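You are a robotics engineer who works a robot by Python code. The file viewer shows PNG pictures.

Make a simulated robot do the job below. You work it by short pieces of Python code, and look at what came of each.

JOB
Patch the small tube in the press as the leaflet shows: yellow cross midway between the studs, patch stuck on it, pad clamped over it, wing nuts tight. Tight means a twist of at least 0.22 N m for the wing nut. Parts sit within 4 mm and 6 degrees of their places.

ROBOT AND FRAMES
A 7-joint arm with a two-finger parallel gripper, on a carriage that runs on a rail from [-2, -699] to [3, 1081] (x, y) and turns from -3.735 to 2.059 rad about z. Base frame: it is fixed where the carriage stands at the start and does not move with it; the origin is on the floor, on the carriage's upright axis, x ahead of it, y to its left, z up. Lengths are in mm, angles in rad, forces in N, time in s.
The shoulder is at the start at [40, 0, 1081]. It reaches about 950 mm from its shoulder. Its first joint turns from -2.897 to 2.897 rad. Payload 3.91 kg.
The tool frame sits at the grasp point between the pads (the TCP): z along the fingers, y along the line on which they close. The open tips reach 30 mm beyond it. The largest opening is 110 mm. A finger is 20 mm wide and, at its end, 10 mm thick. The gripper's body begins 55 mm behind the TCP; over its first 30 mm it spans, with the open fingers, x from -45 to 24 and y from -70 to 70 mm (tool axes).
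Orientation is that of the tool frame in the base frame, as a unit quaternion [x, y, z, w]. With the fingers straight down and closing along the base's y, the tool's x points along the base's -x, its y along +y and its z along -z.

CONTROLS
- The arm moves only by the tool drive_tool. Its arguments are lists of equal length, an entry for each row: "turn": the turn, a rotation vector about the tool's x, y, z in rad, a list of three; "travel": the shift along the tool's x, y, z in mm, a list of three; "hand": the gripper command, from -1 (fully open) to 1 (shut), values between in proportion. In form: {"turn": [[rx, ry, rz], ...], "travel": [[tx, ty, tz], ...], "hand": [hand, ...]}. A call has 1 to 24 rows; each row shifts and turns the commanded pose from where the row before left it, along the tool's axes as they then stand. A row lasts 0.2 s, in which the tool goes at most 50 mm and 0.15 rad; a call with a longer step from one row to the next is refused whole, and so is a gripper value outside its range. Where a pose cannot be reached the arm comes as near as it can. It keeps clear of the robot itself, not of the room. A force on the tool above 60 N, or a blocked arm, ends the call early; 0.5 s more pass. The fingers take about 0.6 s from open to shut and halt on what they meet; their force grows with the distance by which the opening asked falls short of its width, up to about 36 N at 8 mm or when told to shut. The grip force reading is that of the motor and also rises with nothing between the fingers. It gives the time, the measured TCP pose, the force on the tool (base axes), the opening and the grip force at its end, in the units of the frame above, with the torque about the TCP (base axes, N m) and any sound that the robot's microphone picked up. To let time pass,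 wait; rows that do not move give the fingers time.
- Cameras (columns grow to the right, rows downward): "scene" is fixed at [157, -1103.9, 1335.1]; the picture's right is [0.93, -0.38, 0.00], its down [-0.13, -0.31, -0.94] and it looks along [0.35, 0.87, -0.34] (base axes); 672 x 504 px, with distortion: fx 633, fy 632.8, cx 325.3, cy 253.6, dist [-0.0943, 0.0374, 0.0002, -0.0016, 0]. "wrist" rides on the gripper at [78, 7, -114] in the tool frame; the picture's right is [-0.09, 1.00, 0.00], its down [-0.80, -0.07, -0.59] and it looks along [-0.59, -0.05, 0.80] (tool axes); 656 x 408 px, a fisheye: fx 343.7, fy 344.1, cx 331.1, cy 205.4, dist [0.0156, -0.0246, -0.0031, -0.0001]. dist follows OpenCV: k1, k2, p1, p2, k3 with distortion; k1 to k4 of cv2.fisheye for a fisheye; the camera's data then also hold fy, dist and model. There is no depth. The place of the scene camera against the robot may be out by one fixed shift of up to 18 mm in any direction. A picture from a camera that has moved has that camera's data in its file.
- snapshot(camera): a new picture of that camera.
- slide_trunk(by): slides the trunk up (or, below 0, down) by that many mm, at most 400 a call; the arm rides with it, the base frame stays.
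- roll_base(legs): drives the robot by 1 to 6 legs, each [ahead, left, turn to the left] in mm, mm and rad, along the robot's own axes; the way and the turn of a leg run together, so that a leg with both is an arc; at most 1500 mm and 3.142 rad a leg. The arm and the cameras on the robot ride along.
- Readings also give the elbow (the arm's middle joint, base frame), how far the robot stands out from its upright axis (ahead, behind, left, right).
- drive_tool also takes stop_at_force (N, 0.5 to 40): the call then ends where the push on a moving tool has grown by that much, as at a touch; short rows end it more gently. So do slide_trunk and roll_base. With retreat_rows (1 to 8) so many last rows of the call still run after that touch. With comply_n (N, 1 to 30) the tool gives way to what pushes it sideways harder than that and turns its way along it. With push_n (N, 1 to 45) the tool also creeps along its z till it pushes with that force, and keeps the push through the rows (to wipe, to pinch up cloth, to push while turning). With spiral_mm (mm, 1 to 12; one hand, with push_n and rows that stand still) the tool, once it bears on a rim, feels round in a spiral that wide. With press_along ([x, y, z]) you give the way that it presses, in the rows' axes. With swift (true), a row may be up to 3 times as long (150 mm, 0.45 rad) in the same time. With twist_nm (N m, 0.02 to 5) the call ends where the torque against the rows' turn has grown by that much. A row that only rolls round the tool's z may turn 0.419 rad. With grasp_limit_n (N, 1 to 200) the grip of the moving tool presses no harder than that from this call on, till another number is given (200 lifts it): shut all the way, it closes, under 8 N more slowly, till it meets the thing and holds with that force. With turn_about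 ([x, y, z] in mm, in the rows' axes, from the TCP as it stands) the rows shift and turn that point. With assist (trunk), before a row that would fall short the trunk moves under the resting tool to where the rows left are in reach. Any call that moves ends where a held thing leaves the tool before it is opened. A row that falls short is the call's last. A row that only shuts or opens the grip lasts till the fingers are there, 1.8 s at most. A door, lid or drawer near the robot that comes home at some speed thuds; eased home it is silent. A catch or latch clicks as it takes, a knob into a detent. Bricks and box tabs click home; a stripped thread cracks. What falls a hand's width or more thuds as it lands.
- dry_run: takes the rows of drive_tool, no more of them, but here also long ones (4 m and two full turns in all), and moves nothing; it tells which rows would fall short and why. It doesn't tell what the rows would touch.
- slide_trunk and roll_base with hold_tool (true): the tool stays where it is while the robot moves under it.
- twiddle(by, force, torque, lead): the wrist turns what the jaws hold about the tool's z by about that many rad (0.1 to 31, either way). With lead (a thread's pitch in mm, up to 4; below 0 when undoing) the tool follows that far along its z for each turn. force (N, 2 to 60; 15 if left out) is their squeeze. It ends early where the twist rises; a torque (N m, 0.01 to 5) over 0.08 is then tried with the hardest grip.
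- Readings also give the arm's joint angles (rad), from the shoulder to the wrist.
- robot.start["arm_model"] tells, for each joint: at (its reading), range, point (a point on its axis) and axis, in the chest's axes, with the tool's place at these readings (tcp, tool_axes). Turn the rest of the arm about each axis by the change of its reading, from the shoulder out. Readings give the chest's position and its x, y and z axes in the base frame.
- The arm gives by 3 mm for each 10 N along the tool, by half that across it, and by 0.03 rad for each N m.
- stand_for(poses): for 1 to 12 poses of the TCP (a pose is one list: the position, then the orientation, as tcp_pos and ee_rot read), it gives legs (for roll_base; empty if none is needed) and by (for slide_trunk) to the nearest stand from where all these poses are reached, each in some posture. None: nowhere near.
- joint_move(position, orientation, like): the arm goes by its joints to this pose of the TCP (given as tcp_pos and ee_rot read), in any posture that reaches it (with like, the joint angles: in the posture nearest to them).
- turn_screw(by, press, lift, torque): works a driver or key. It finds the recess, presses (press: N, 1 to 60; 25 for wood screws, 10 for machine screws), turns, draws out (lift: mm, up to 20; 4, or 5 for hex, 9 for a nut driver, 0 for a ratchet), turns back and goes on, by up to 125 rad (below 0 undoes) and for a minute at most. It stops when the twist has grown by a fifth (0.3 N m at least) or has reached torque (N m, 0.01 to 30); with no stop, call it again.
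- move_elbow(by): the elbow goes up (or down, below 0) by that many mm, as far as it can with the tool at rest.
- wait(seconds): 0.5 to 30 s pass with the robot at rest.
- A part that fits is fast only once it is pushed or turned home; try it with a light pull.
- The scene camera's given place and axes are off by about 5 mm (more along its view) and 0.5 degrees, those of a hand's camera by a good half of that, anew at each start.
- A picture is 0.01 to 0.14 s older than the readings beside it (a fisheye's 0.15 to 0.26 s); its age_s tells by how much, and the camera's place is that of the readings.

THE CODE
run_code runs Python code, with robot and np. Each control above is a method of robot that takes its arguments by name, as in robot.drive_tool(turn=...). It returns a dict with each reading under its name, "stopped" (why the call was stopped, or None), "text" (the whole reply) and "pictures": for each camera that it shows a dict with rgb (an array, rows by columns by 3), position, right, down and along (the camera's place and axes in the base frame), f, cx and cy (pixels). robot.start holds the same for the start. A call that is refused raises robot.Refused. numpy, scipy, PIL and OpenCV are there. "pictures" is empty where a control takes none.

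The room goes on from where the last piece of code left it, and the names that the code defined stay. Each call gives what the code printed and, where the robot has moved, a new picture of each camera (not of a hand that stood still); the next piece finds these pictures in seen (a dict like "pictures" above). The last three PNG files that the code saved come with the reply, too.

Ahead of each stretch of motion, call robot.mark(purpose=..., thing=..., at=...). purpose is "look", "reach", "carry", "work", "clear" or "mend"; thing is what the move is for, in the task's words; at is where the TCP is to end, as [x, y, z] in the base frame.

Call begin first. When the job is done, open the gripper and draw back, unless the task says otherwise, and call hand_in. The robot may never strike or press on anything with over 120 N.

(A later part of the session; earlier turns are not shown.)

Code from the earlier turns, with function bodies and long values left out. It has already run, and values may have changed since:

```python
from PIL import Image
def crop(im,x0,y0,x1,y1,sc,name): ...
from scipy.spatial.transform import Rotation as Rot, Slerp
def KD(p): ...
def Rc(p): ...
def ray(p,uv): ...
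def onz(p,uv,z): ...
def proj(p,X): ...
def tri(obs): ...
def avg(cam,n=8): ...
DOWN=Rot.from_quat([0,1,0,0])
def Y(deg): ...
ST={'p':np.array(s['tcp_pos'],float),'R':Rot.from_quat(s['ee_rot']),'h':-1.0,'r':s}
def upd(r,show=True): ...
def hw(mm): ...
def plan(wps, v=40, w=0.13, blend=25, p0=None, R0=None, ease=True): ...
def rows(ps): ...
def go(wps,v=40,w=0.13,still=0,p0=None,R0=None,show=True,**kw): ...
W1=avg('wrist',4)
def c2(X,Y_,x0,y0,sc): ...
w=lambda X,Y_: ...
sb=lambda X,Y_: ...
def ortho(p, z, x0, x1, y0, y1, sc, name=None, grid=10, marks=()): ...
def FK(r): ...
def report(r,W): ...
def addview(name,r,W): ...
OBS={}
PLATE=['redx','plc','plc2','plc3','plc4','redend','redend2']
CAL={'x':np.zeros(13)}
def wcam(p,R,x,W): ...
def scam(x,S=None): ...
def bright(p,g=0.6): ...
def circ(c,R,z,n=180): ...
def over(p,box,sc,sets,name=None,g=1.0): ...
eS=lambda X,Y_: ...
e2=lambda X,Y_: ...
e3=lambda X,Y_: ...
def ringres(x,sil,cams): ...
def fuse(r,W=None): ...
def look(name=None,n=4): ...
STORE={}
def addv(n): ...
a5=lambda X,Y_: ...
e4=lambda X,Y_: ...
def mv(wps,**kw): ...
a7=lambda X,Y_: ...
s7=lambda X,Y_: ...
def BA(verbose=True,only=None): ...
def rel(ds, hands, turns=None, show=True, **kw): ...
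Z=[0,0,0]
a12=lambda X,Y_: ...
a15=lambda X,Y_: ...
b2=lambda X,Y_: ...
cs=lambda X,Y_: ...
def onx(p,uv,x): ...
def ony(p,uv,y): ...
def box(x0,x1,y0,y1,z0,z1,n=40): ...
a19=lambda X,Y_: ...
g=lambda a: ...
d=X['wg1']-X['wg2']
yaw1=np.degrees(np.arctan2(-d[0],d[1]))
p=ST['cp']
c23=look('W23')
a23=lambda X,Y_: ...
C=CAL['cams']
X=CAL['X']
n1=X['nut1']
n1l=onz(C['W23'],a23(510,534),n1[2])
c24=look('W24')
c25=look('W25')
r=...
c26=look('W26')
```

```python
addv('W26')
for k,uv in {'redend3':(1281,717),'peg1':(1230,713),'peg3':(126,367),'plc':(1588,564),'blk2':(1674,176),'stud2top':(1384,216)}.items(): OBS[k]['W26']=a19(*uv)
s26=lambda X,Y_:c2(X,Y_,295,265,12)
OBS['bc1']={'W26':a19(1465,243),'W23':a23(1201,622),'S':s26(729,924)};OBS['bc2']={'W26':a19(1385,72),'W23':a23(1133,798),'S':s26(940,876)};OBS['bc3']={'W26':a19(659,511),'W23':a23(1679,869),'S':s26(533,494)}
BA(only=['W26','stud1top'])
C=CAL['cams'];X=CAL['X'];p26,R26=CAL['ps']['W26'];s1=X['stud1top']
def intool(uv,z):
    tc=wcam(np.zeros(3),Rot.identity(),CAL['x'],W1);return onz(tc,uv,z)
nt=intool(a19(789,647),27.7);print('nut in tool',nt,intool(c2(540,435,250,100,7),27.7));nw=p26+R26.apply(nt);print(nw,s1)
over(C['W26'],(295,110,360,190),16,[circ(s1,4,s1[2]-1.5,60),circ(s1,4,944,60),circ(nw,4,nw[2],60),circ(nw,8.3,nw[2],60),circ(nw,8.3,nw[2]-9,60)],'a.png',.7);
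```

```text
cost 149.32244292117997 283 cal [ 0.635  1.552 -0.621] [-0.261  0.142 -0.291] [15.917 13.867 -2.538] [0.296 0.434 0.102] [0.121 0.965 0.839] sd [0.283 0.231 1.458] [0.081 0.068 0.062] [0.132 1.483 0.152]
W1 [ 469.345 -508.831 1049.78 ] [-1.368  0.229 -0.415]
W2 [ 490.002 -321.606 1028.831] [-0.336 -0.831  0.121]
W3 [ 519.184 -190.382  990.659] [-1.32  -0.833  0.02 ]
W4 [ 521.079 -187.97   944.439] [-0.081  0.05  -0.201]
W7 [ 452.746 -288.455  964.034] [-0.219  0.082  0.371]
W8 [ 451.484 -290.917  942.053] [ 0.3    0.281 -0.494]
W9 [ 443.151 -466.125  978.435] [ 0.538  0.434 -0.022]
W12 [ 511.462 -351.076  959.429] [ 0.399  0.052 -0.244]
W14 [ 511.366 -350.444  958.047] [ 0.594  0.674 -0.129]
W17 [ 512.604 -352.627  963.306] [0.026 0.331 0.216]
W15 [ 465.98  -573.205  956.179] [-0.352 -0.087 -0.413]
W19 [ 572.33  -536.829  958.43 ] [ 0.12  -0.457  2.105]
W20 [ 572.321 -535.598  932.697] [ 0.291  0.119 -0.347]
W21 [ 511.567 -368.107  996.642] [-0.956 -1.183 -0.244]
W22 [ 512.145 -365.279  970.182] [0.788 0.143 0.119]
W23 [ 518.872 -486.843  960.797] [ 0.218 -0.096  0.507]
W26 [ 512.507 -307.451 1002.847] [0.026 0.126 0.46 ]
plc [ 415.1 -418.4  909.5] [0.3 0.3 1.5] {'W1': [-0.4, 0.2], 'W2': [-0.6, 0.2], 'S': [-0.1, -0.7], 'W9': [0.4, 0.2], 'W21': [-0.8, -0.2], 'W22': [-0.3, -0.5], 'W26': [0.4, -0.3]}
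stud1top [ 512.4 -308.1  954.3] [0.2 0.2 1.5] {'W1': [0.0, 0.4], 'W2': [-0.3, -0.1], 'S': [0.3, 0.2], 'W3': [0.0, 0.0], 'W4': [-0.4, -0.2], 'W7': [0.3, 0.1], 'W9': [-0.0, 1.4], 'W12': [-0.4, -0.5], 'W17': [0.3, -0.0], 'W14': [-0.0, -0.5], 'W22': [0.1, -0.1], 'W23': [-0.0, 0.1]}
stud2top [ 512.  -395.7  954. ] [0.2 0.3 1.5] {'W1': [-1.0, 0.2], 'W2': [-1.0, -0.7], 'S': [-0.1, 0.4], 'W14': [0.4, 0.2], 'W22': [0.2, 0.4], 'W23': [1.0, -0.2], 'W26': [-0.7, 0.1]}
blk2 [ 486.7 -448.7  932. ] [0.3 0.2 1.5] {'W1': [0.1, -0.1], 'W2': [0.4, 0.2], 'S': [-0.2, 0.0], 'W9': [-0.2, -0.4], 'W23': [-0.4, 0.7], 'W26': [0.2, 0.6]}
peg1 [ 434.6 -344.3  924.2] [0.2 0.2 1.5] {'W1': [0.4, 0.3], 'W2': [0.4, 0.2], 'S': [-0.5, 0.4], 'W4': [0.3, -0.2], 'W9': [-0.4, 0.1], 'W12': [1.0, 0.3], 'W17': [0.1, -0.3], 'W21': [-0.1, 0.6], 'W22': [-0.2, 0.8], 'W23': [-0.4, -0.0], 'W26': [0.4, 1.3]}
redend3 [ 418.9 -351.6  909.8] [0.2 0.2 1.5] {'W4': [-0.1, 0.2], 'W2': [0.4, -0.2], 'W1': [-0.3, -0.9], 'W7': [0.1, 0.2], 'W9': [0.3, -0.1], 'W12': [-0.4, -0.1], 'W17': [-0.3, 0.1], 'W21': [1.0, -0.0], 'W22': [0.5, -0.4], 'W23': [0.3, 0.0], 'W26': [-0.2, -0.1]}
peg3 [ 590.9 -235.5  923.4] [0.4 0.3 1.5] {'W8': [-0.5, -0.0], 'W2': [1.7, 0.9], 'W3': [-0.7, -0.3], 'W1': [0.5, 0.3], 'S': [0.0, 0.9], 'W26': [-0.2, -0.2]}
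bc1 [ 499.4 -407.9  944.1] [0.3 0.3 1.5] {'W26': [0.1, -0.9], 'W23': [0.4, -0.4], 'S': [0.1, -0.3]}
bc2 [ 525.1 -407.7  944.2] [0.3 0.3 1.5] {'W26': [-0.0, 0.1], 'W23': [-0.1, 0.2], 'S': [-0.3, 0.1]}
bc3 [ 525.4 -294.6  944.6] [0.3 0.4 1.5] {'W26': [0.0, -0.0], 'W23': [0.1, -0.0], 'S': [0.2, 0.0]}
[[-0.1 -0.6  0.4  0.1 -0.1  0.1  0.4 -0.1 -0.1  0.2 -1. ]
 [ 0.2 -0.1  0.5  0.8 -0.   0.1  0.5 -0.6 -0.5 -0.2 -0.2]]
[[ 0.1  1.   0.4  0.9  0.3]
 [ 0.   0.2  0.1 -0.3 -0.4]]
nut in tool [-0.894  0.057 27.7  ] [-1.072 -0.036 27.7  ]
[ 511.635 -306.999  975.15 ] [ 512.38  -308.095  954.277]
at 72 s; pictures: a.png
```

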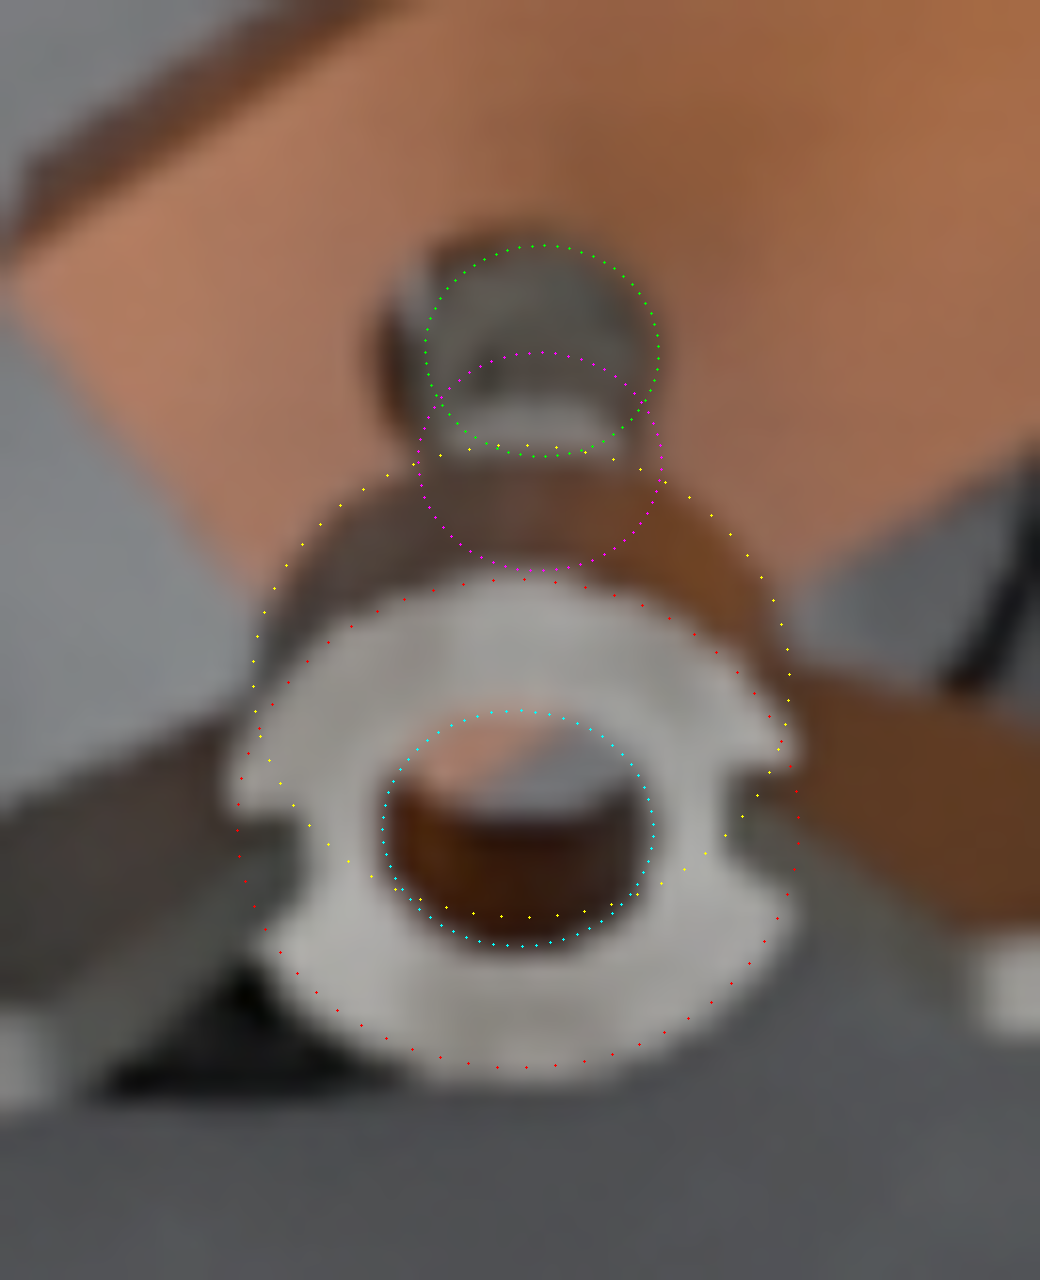

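```python
ST['cp']=p26.copy();t=p26+[.7,-1.0,0]
robot.mark(purpose='carry',thing='wing nut',at=[float(t[0]),float(t[1]),989])
r=mv([([t[0],t[1],994],None,None,4),([t[0],t[1],984],None,None,1.5)],stop_at_force=3.5)
robot.snapshot(camera='wrist');c27=look('W27')
crop(bright(c27,.7)['rgb'],250,100,410,220,7,'a.png');crop(bright(c27,.8)['rgb'],130,0,560,260,4,'b.png');crop(bright(STORE['W27']['S'],.7)['rgb'],295,265,385,365,12,'c.png')
```

```text
t: 73.8
tcp_pos: [512.5, -310.0, 986.1]
ee_rot: [0.965, -0.261, 0.0, -0.001]
wrist_force: [-0.5, -0.3, 0.0]
wrist_torque: [0.06, -0.02, 0.0]
opening: 39.1
gripper_force: 23.5
joint angles: [0.724, 0.588, 0.901, 1.922, -0.576, 0.916, -2.15]
joints allow a turn about the tool's z of: [6.283, -1.222]
robot x, y, heading: [-5.2, -299.9, 0.006]
chest position: [-0.3, -298.2, 1083.1]
stopped in row 8: the force on the tool changed by as much as was asked; the commanded pose now lies on the row's line, as far along as the tool got
ypr [149.731  -0.03   -0.111]
rows 10 err [-0.707 -1.549  2.1  ] [ 0.111 -0.03  -0.269] stopped stopped in row 8: the force on the tool changed by as much as was asked; the commanded pose now lies on the row's line, as far along as the tool got
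tcp [ 512.5 -310.   986.1] from cam [ 513.173 -307.559  986.555] FK [ 512.799 -309.436  986.901] chest [-0.3, -298.2, 1083.1] [149.754  -0.199  -0.084]
fused [ 512.75  -308.897  986.227] [149.8    -0.123  -0.104]
at 74 s; pictures: scene, wrist, a.png, b.png, c.png
```

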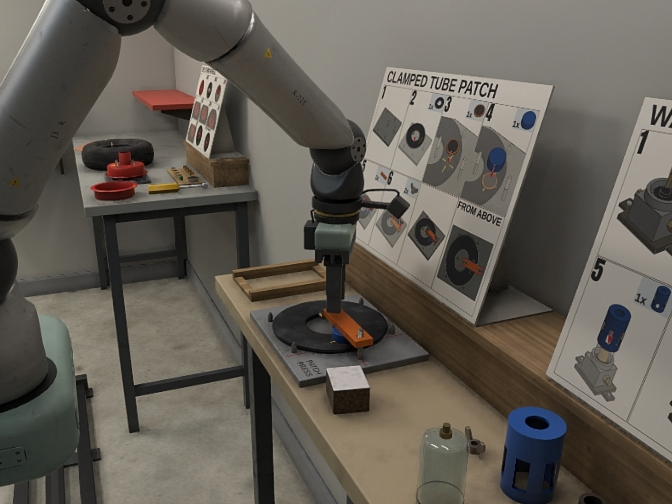

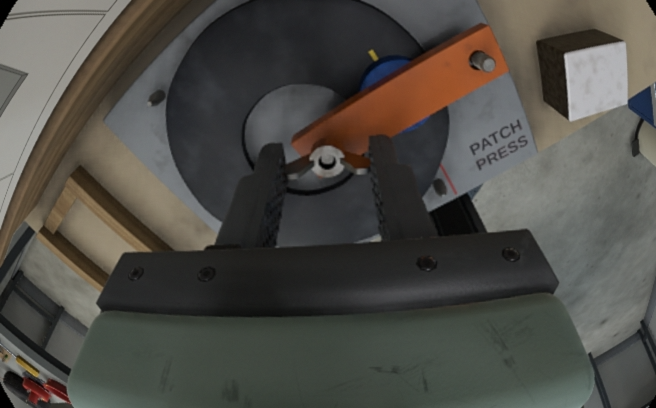

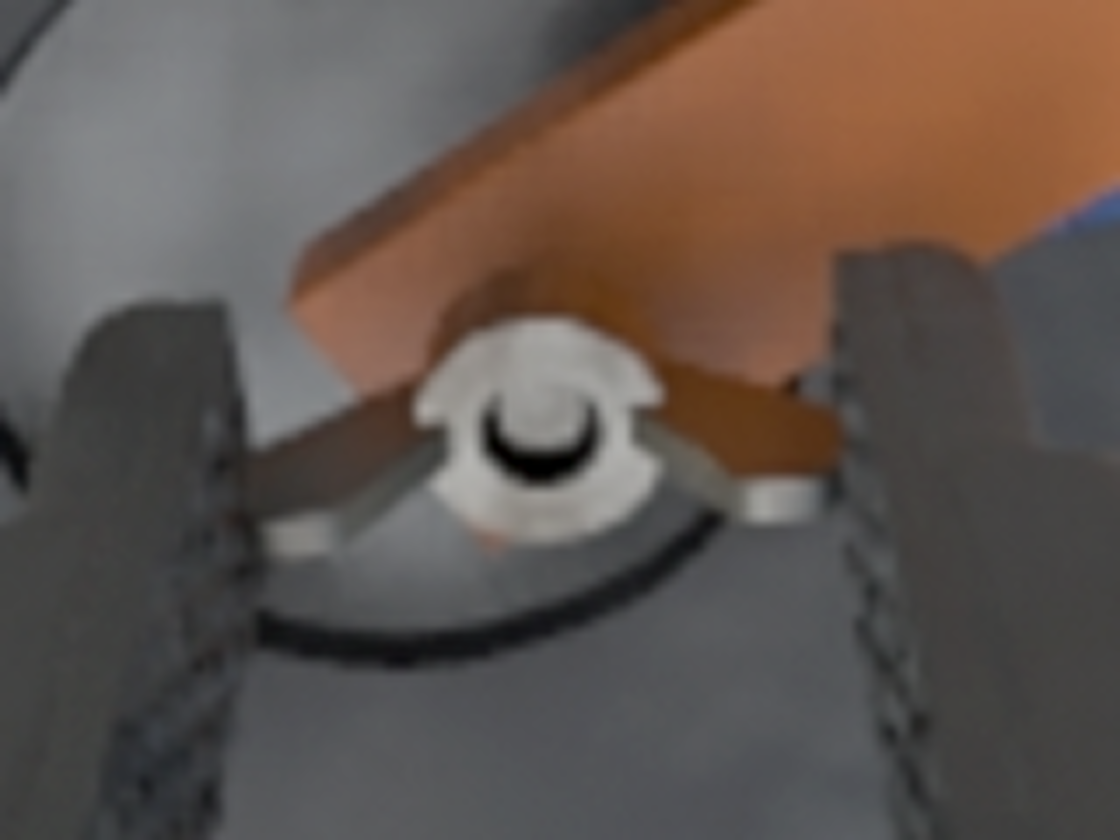

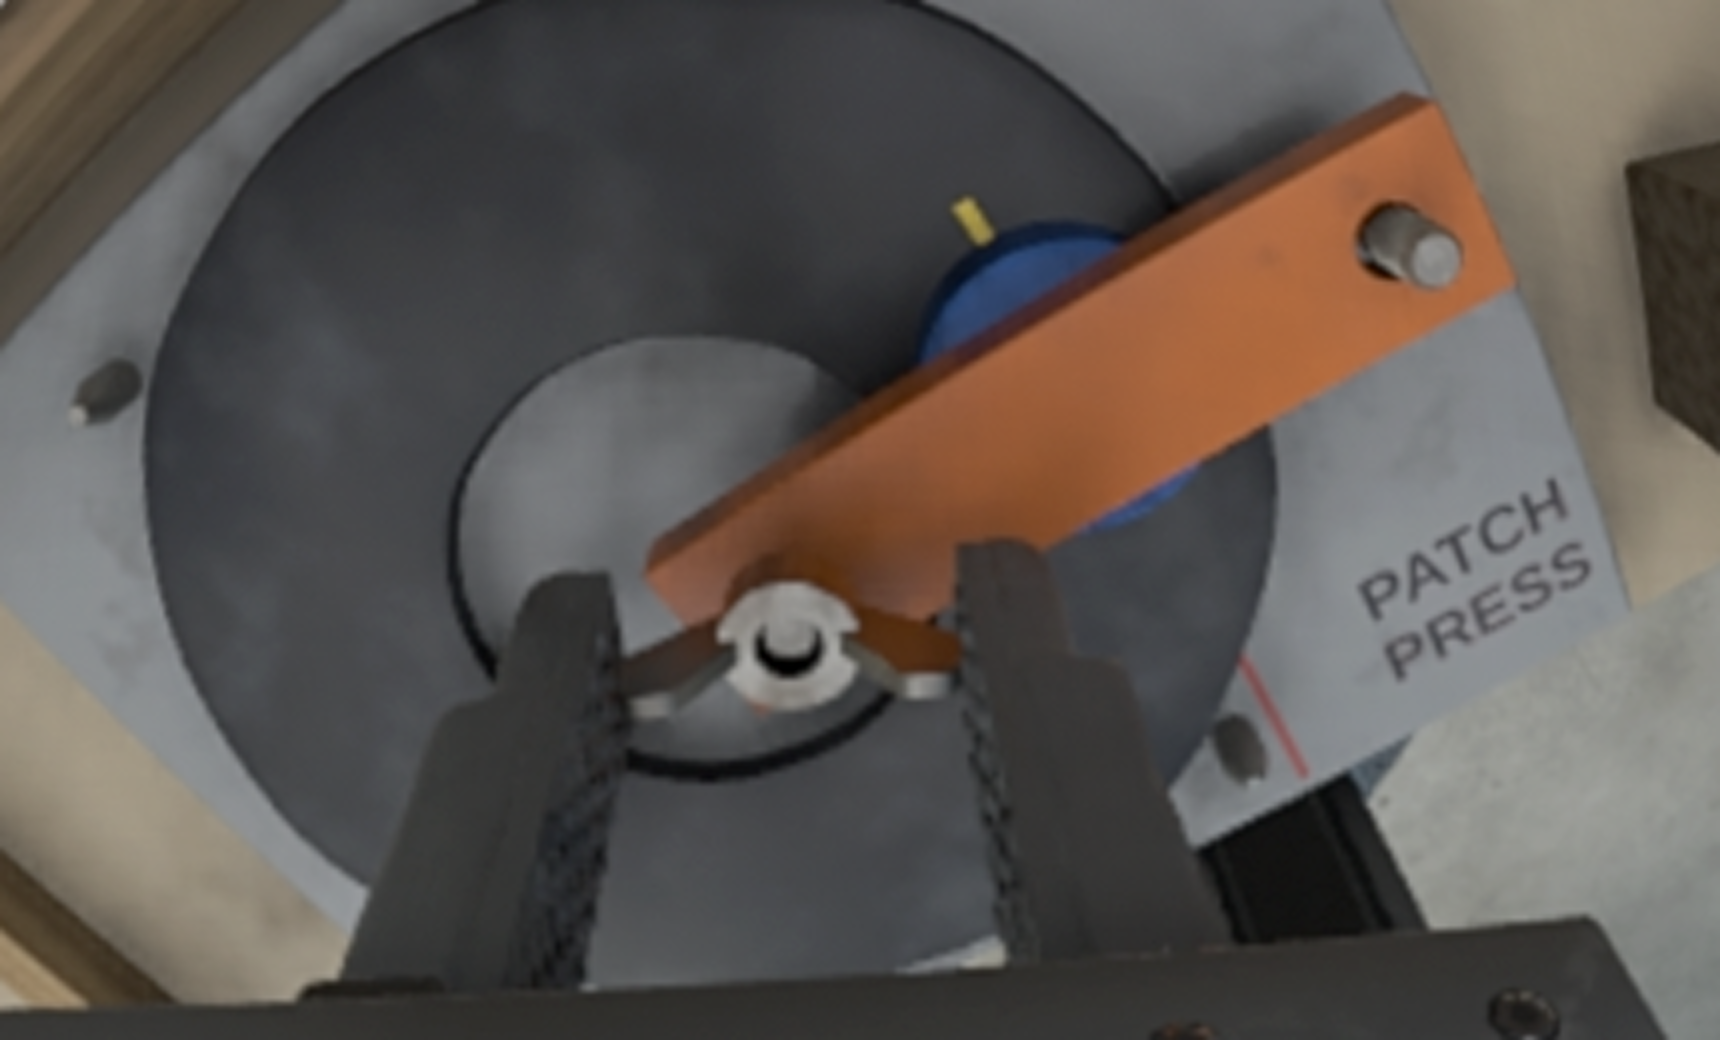

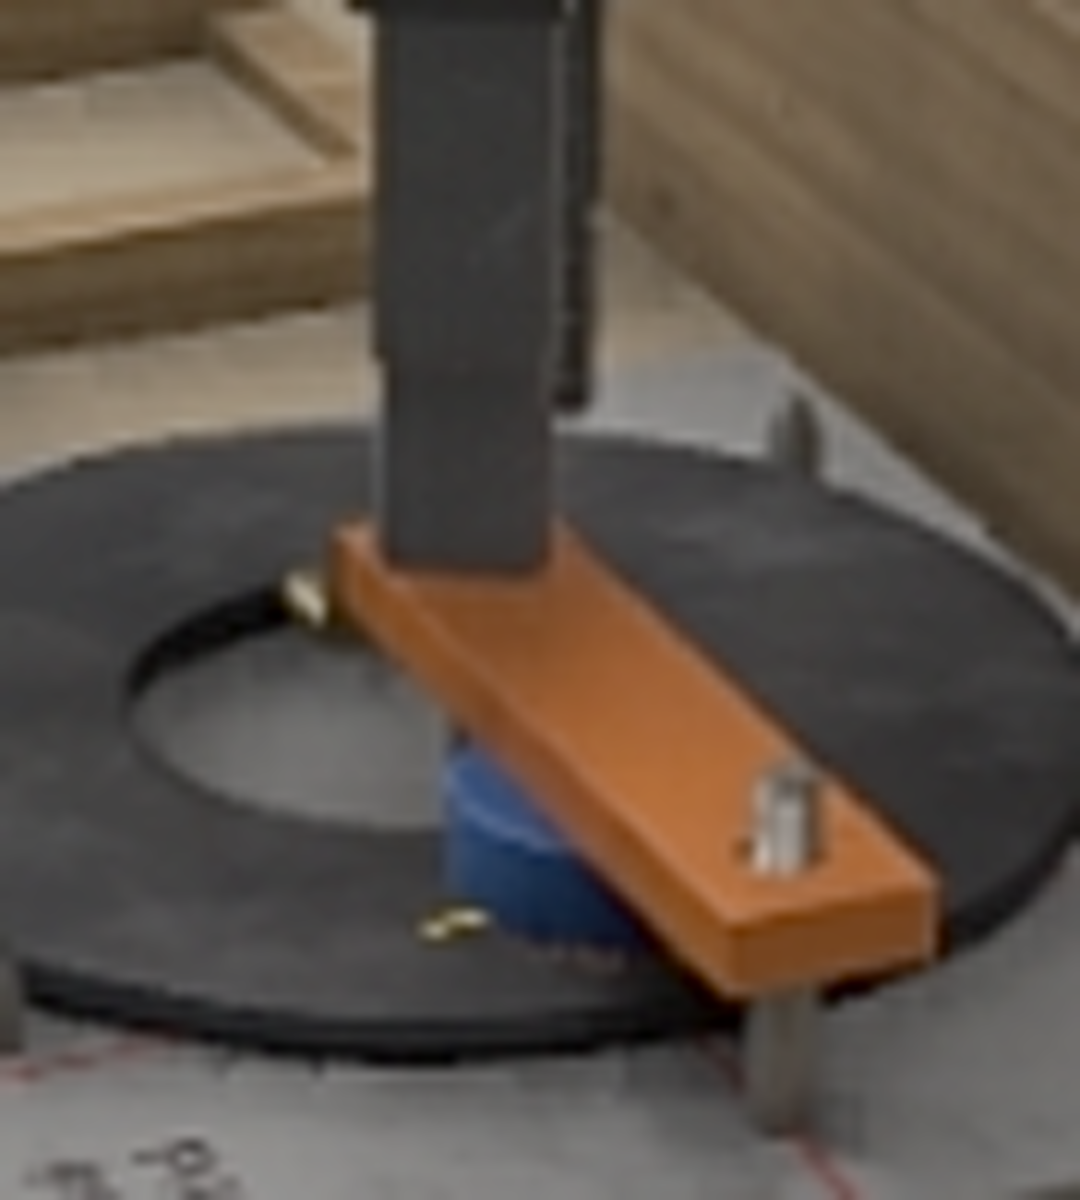

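```python
def yawnow(r):
    return (Rot.from_quat(r['ee_rot'])*DOWN.inv()).as_euler('ZYX',degrees=True)
def brief(r):
    ST['r']=r
    ex=[l for l in r['text'].split('\n') if not l.startswith(('t:','tcp_pos','ee_rot','wrist_','opening','gripper_force','joint angles','elbow','trunk','robot x','stands','chest','mean force'))]
    print('t',r['t'],'p',fuse(r)[0].round(1),'ypr',yawnow(r).round(1),'F',r['wrist_force'],r.get('mean force',''),'T',r['wrist_torque'],'op',r['opening'],r['gripper_force'],'q3,7',r['joint angles'][2],r['joint angles'][6],ex)
    return r
def spin(ang,step,hand,dz=0,**kw):
    n=int(np.ceil(abs(ang)/step))
    return brief(robot.drive_tool(turn=[[0,0,ang/n]]*n,travel=[[0,0,dz/n]]*n,hand=[hand]*n,**kw))
robot.mark(purpose='work',thing='wing nut',at=[512.4,-308.1,985])
r=spin(np.radians(330),0.32,1.,push_n=4,twist_nm=0.15,turn_about=[-0.95,0,30])
robot.snapshot(camera='wrist');c28=look('W28')
crop(bright(c28,.7)['rgb'],250,100,410,220,7,'a.png');crop(bright(STORE['W28']['S'],.7)['rgb'],295,265,385,365,12,'c.png')
```

```text
t 77.8 p [ 513.2 -307.9  984.7] ypr [179.9   0.1  -0. ] F [1.5, 3.1, 1.9]  T [0.01, 0.0, 0.04] op 39.1 22.9 q3,7 -0.468 2.88 ["joints allow a turn about the tool's z of: [0.698, -6.283]"]
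tcp [ 512.3 -308.4  984.6] from cam [ 514.042 -306.044  984.744] FK [ 513.271 -309.651  985.844] chest [-0.2, -297.9, 1083.1] [179.882   0.156  -0.089]
fused [ 513.22  -307.913  984.72 ] [179.941   0.142  -0.067]
at 78 s; pictures: scene, wrist, a.png, c.png
```

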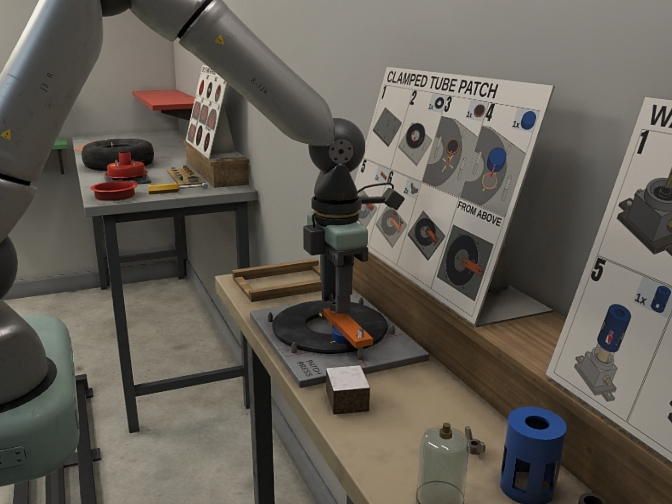

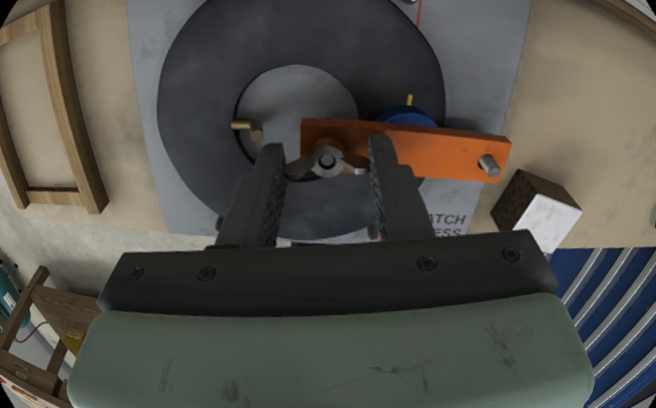

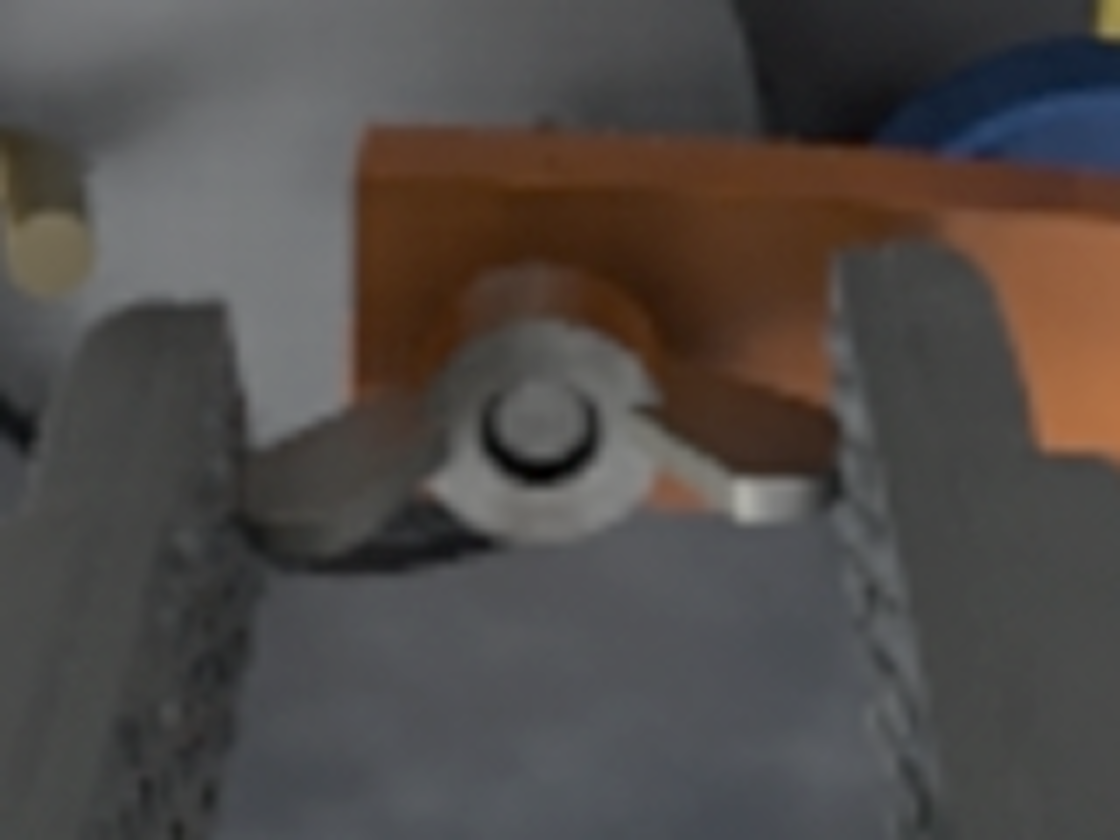

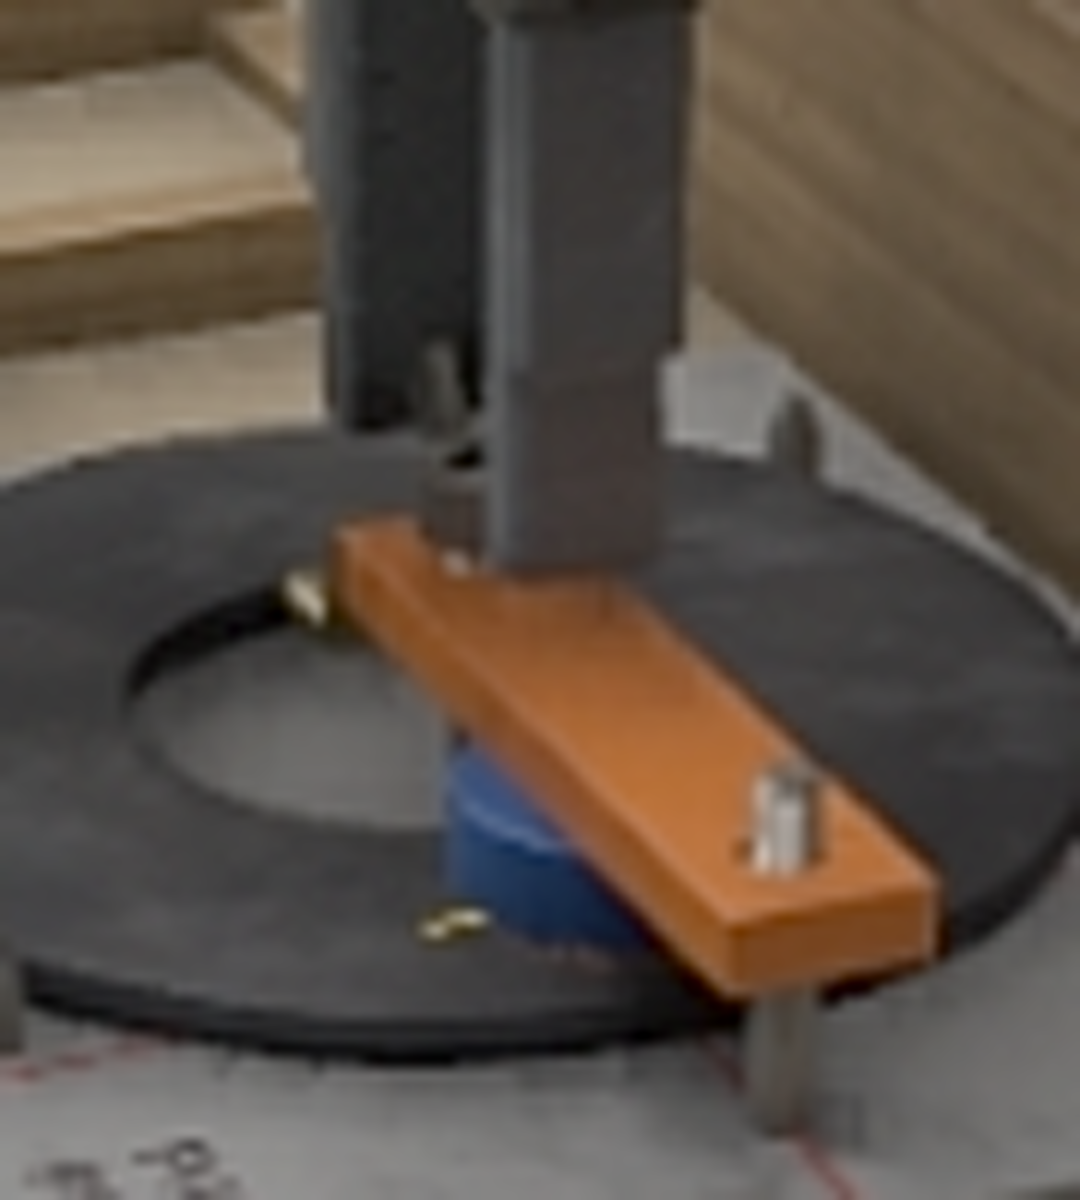

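```python
def regrip(back=2*np.pi,shift=(0,0,0),lim=25):
    n=int(np.ceil(back/0.418))
    tu=[[0,0,0]]+[[0,0,-back/n]]*n+[[0,0,0]]*2
    tr=[list(map(float,shift))]+[[0,0,0]]*(n+2)
    h=[hw(50)]*(n+2)+[1.]
    return brief(robot.drive_tool(turn=tu,travel=tr,hand=h,grasp_limit_n=lim))
robot.mark(purpose='work',thing='wing nut',at=[512.4,-308.1,983.5])
r=regrip(shift=(-.75,-.4,-.6))
c29=look('W29')
if 38<r['opening']<40.5 and not r['stopped']:
    r=spin(2*np.pi,0.35,1.,push_n=3,twist_nm=0.15)
robot.snapshot(camera='wrist');c30=look('W30')
crop(bright(c29,.7)['rgb'],250,100,410,220,7,'a.png');crop(bright(c30,.7)['rgb'],250,100,410,220,7,'b.png');crop(bright(STORE['W30']['S'],.7)['rgb'],295,265,385,365,12,'c.png')
```

```text
t 82.3 p [ 511.6 -308.1  984.3] ypr [179.9   0.1   0.3] F [-3.5, 0.6, -0.1] [-0.58, 0.24, 0.19] T [-0.01, 0.01, -0.02] op 39.1 24.3 q3,7 0.948 -2.63 ["joints allow a turn about the tool's z of: [6.283, -0.698]"]
tcp [ 511.5 -308.5  985.2] from cam [ 511.741 -306.626  984.102] FK [ 511.654 -309.298  984.349] chest [-0.5, -298.1, 1083.4] [179.996  -0.022   0.341]
fused [ 511.57  -308.097  984.256] [-179.971    0.03     0.33 ]
t 86.4 p [ 511.6 -308.2  982.3] ypr [179.8   0.    0. ] F [-2.0, 0.8, 4.2]  T [-0.08, 0.0, 0.05] op 39.1 24.2 q3,7 -0.534 2.848 ["joints allow a turn about the tool's z of: [0.698, -6.283]"]
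tcp [ 510.9 -308.9  982. ] from cam [ 512.23  -307.688  983.6  ] FK [ 511.382 -308.361  982.422] chest [-1.0, -297.4, 1082.5] [179.614   0.072  -0.038]
fused [ 511.552 -308.162  982.312] [179.7     0.067  -0.034]
at 86 s; pictures: scene, wrist, a.png, b.png, c.png
```

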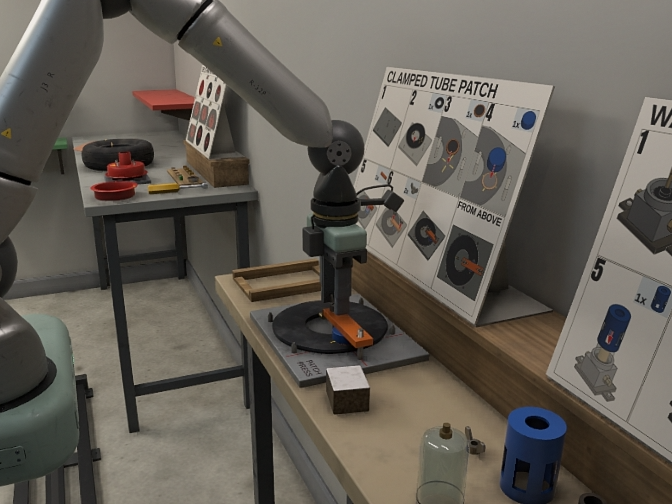

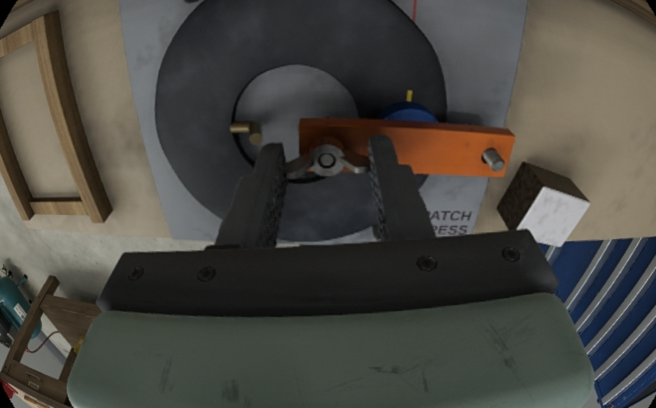

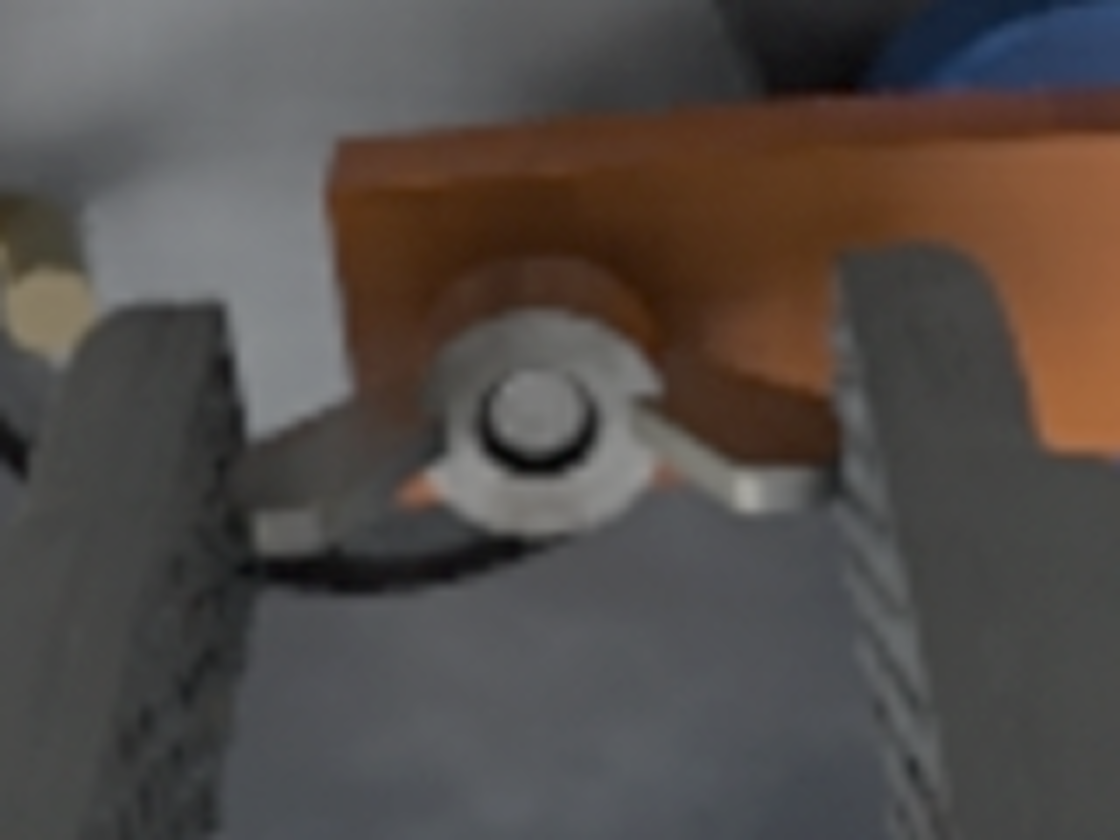

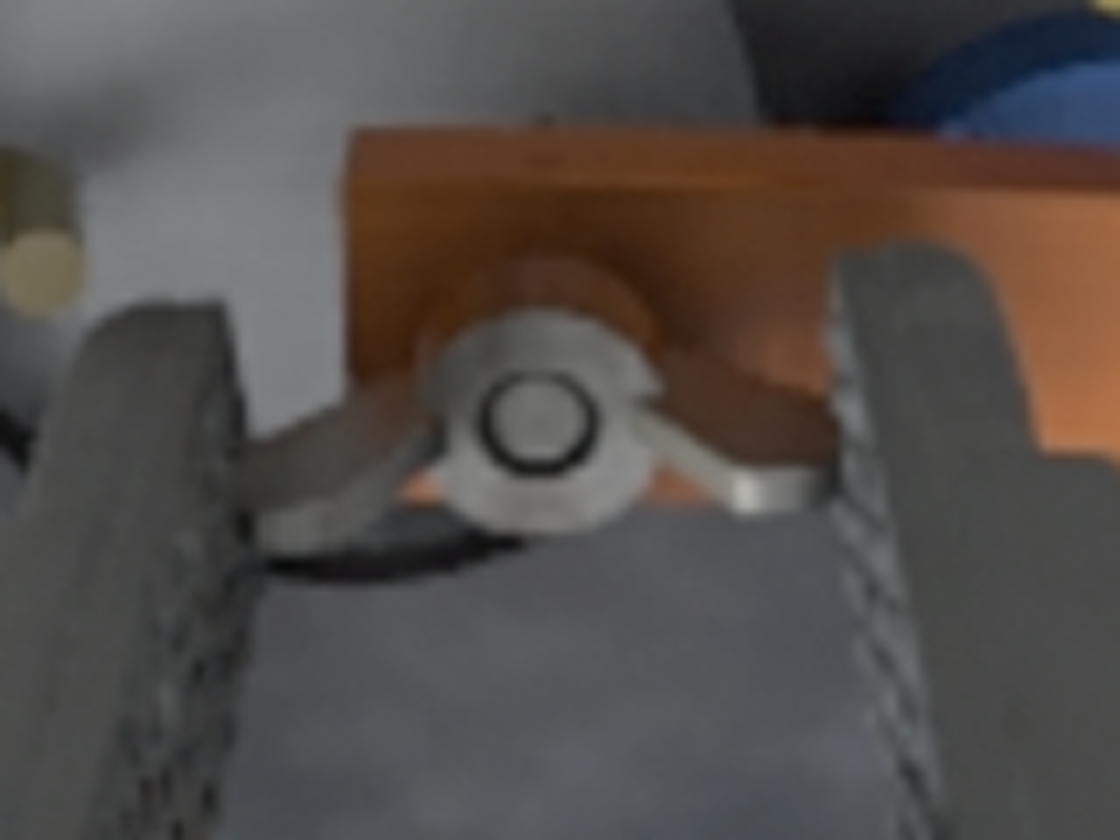

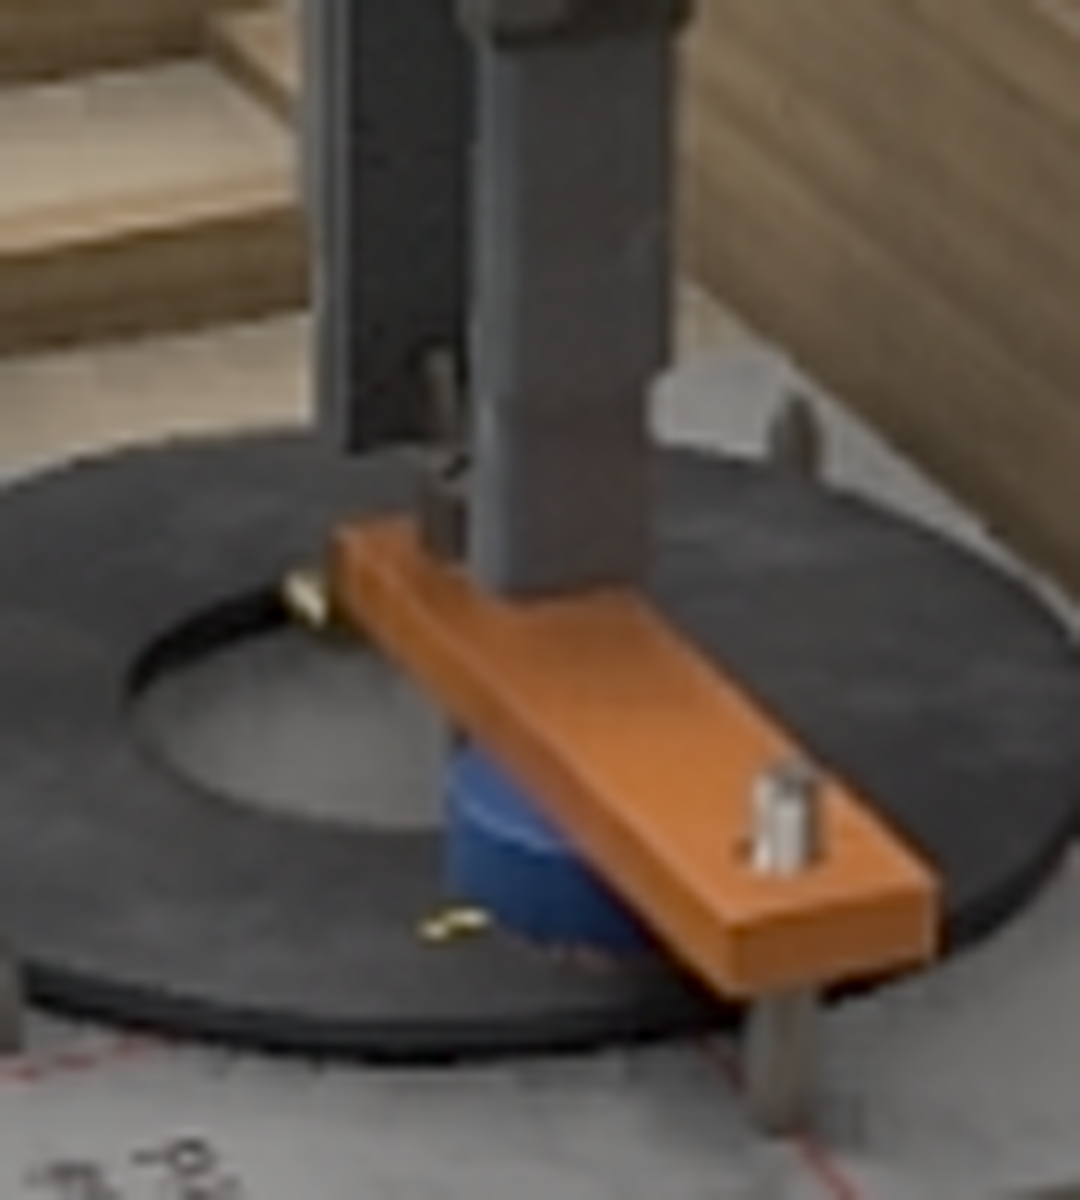

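```python
robot.mark(purpose='work',thing='wing nut',at=[512.4,-308.1,981.5])
r=regrip(shift=(0.1,0,-1.2),lim=20)
def spinl(steps,still=0,**kw):
    n=len(steps)+still
    return brief(robot.drive_tool(turn=[[0,0,float(a)] for a in steps]+[[0,0,0]]*still,travel=[[0,0,0]]*n,hand=[1.]*n,**kw))
if 38<r['opening']<40.5 and not r['stopped']:
    st=np.r_[[0.35]*10,np.linspace(.28,.17,12)];st*=2*np.pi/st.sum()
    r=spinl(st,still=1,push_n=2,twist_nm=0.12)
c31=look('W31')
crop(bright(c31,.7)['rgb'],250,100,410,220,7,'b.png');crop(bright(STORE['W31']['S'],.7)['rgb'],295,265,385,365,12,'c.png')
```

```text
t 90.9 p [ 512.8 -307.7  982.3] ypr [179.8   0.    0.2] F [-0.1, 0.5, 0.2] [-0.17, 0.06, -0.12] T [-0.01, -0.02, -0.04] op 38.3 12.6 q3,7 0.878 -2.672 ["joints allow a turn about the tool's z of: [6.283, -0.698]"]
t 95.3 p [ 512.7 -308.3  980.7] ypr [-137.1   -0.1   -0. ] F [0.0, 1.4, -1.2]  T [0.02, 0.0, 0.0] op 17.5 0.6 q3,7 -0.414 2.157 ["joints allow a turn about the tool's z of: [1.571, -6.283]", 'stopped in row 20: the held thing left the tool; the commanded pose is now the measured one']
tcp [ 512.8 -308.6  981.4] from cam [ 512.4   -307.756  980.451] FK [ 512.882 -308.79   981.394] chest [-0.7, -297.2, 1082.6] [-137.066   -0.085   -0.003]
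fused [ 512.727 -308.281  980.73 ] [-137.014   -0.065   -0.052]
at 95 s; pictures: scene, wrist, b.png, c.png
```

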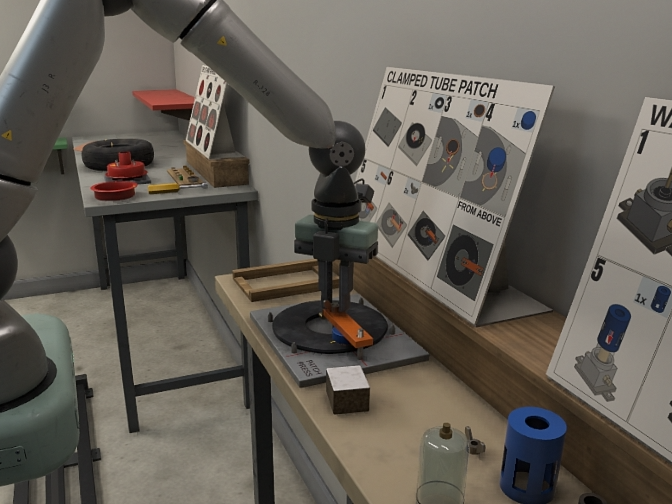

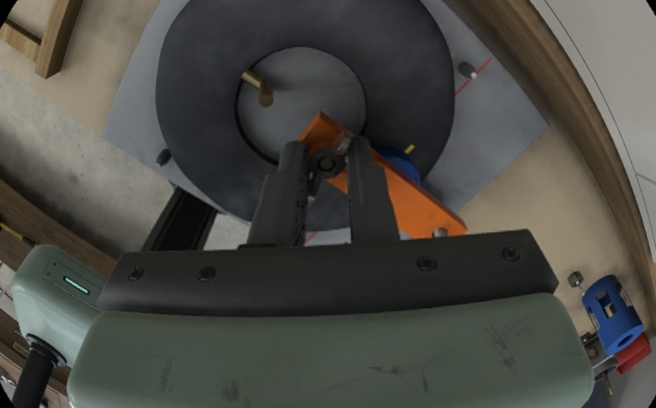

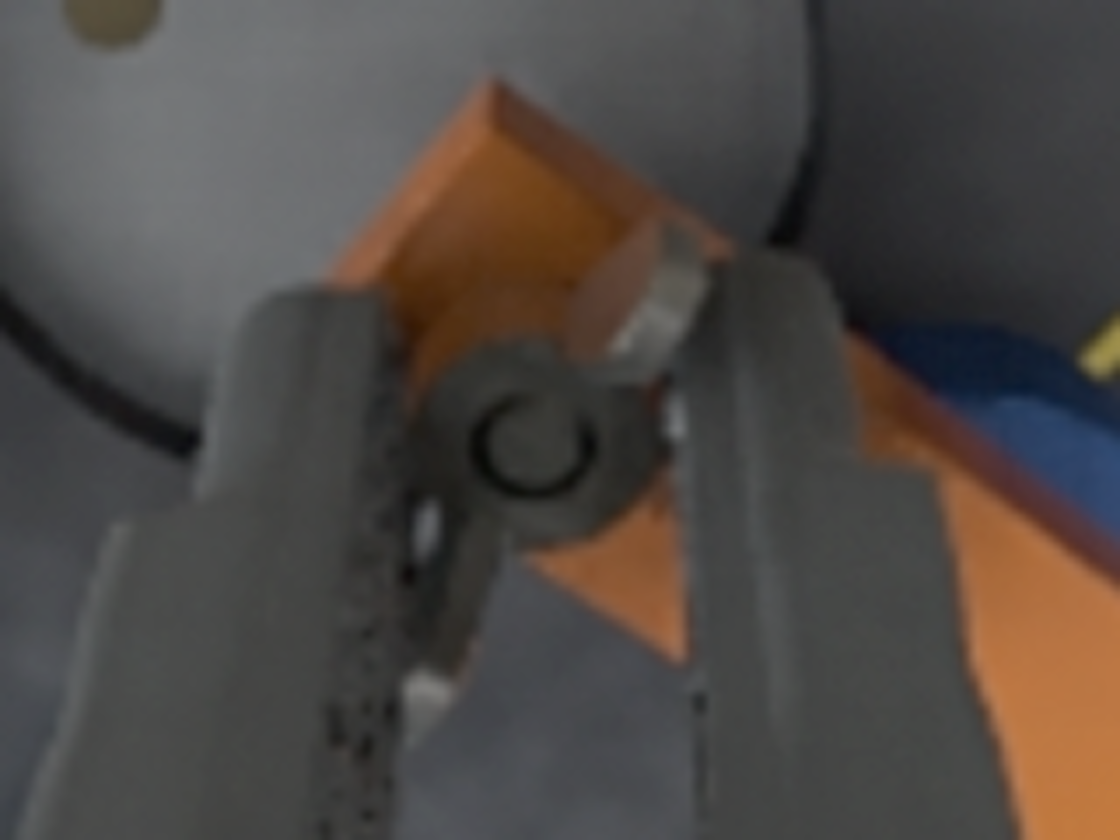

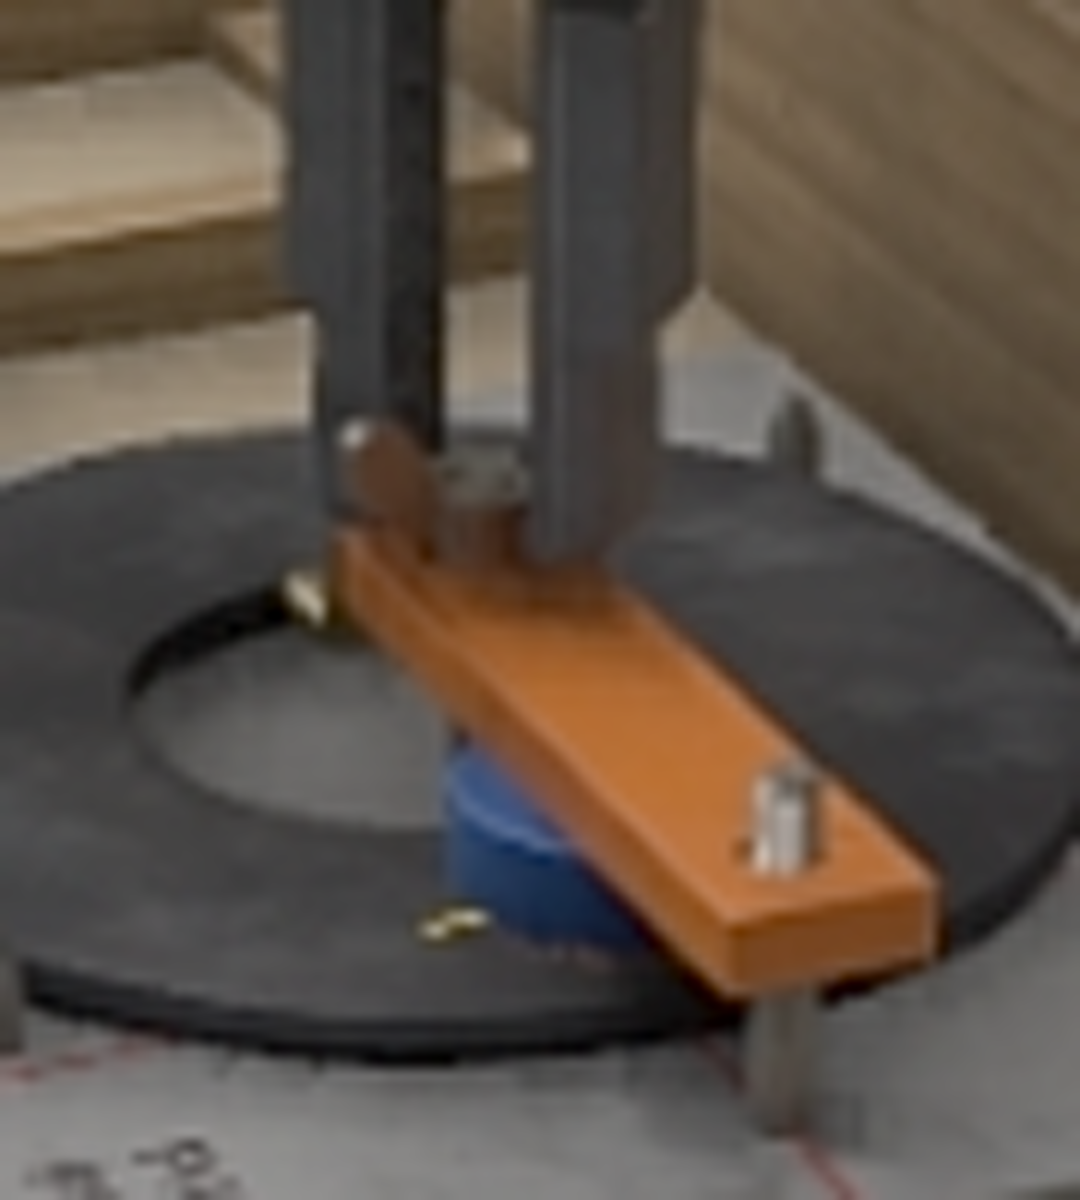

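```python
r=brief(robot.wait(seconds=0.5));c31=look('W31',8)
s1=X['stud1top']
ims=[]
for n in ('W28','W30','W31'):
    Sx=scam(CAL['x'],STORE[n]['S'])
    ims.append(over(Sx,(320,292,350,322),20,[circ(s1,8.3,944.6,40),circ(s1,8.3,952.9,40)],None,.6))
Image.fromarray(np.hstack(ims)).save('a.png')
over(c31,(295,120,360,210),14,[circ(s1,3,954.3,40),circ(s1,8.3,952.9,60),circ(s1,8.3,944.6,60)],'b.png',.5);
```

```text
t 96.0 p [ 512.4 -307.4  980.9] ypr [-137.    -0.2   -0.2] F [-3.2, 2.3, 0.9] [-2.21, 2.61, -0.11] T [0.04, 0.0, -0.02] op 15.2 17.4 q3,7 -0.412 2.155 []
tcp [ 512.1 -307.7  982. ] from cam [ 512.64  -306.873  980.459] FK [ 512.335 -308.044  981.258] chest [-0.9, -297.3, 1082.6] [-136.985   -0.057   -0.19 ]
fused [ 512.414 -307.433  980.872] [-136.974   -0.1     -0.181]
at 96 s; pictures: scene, wrist, a.png, b.png
```

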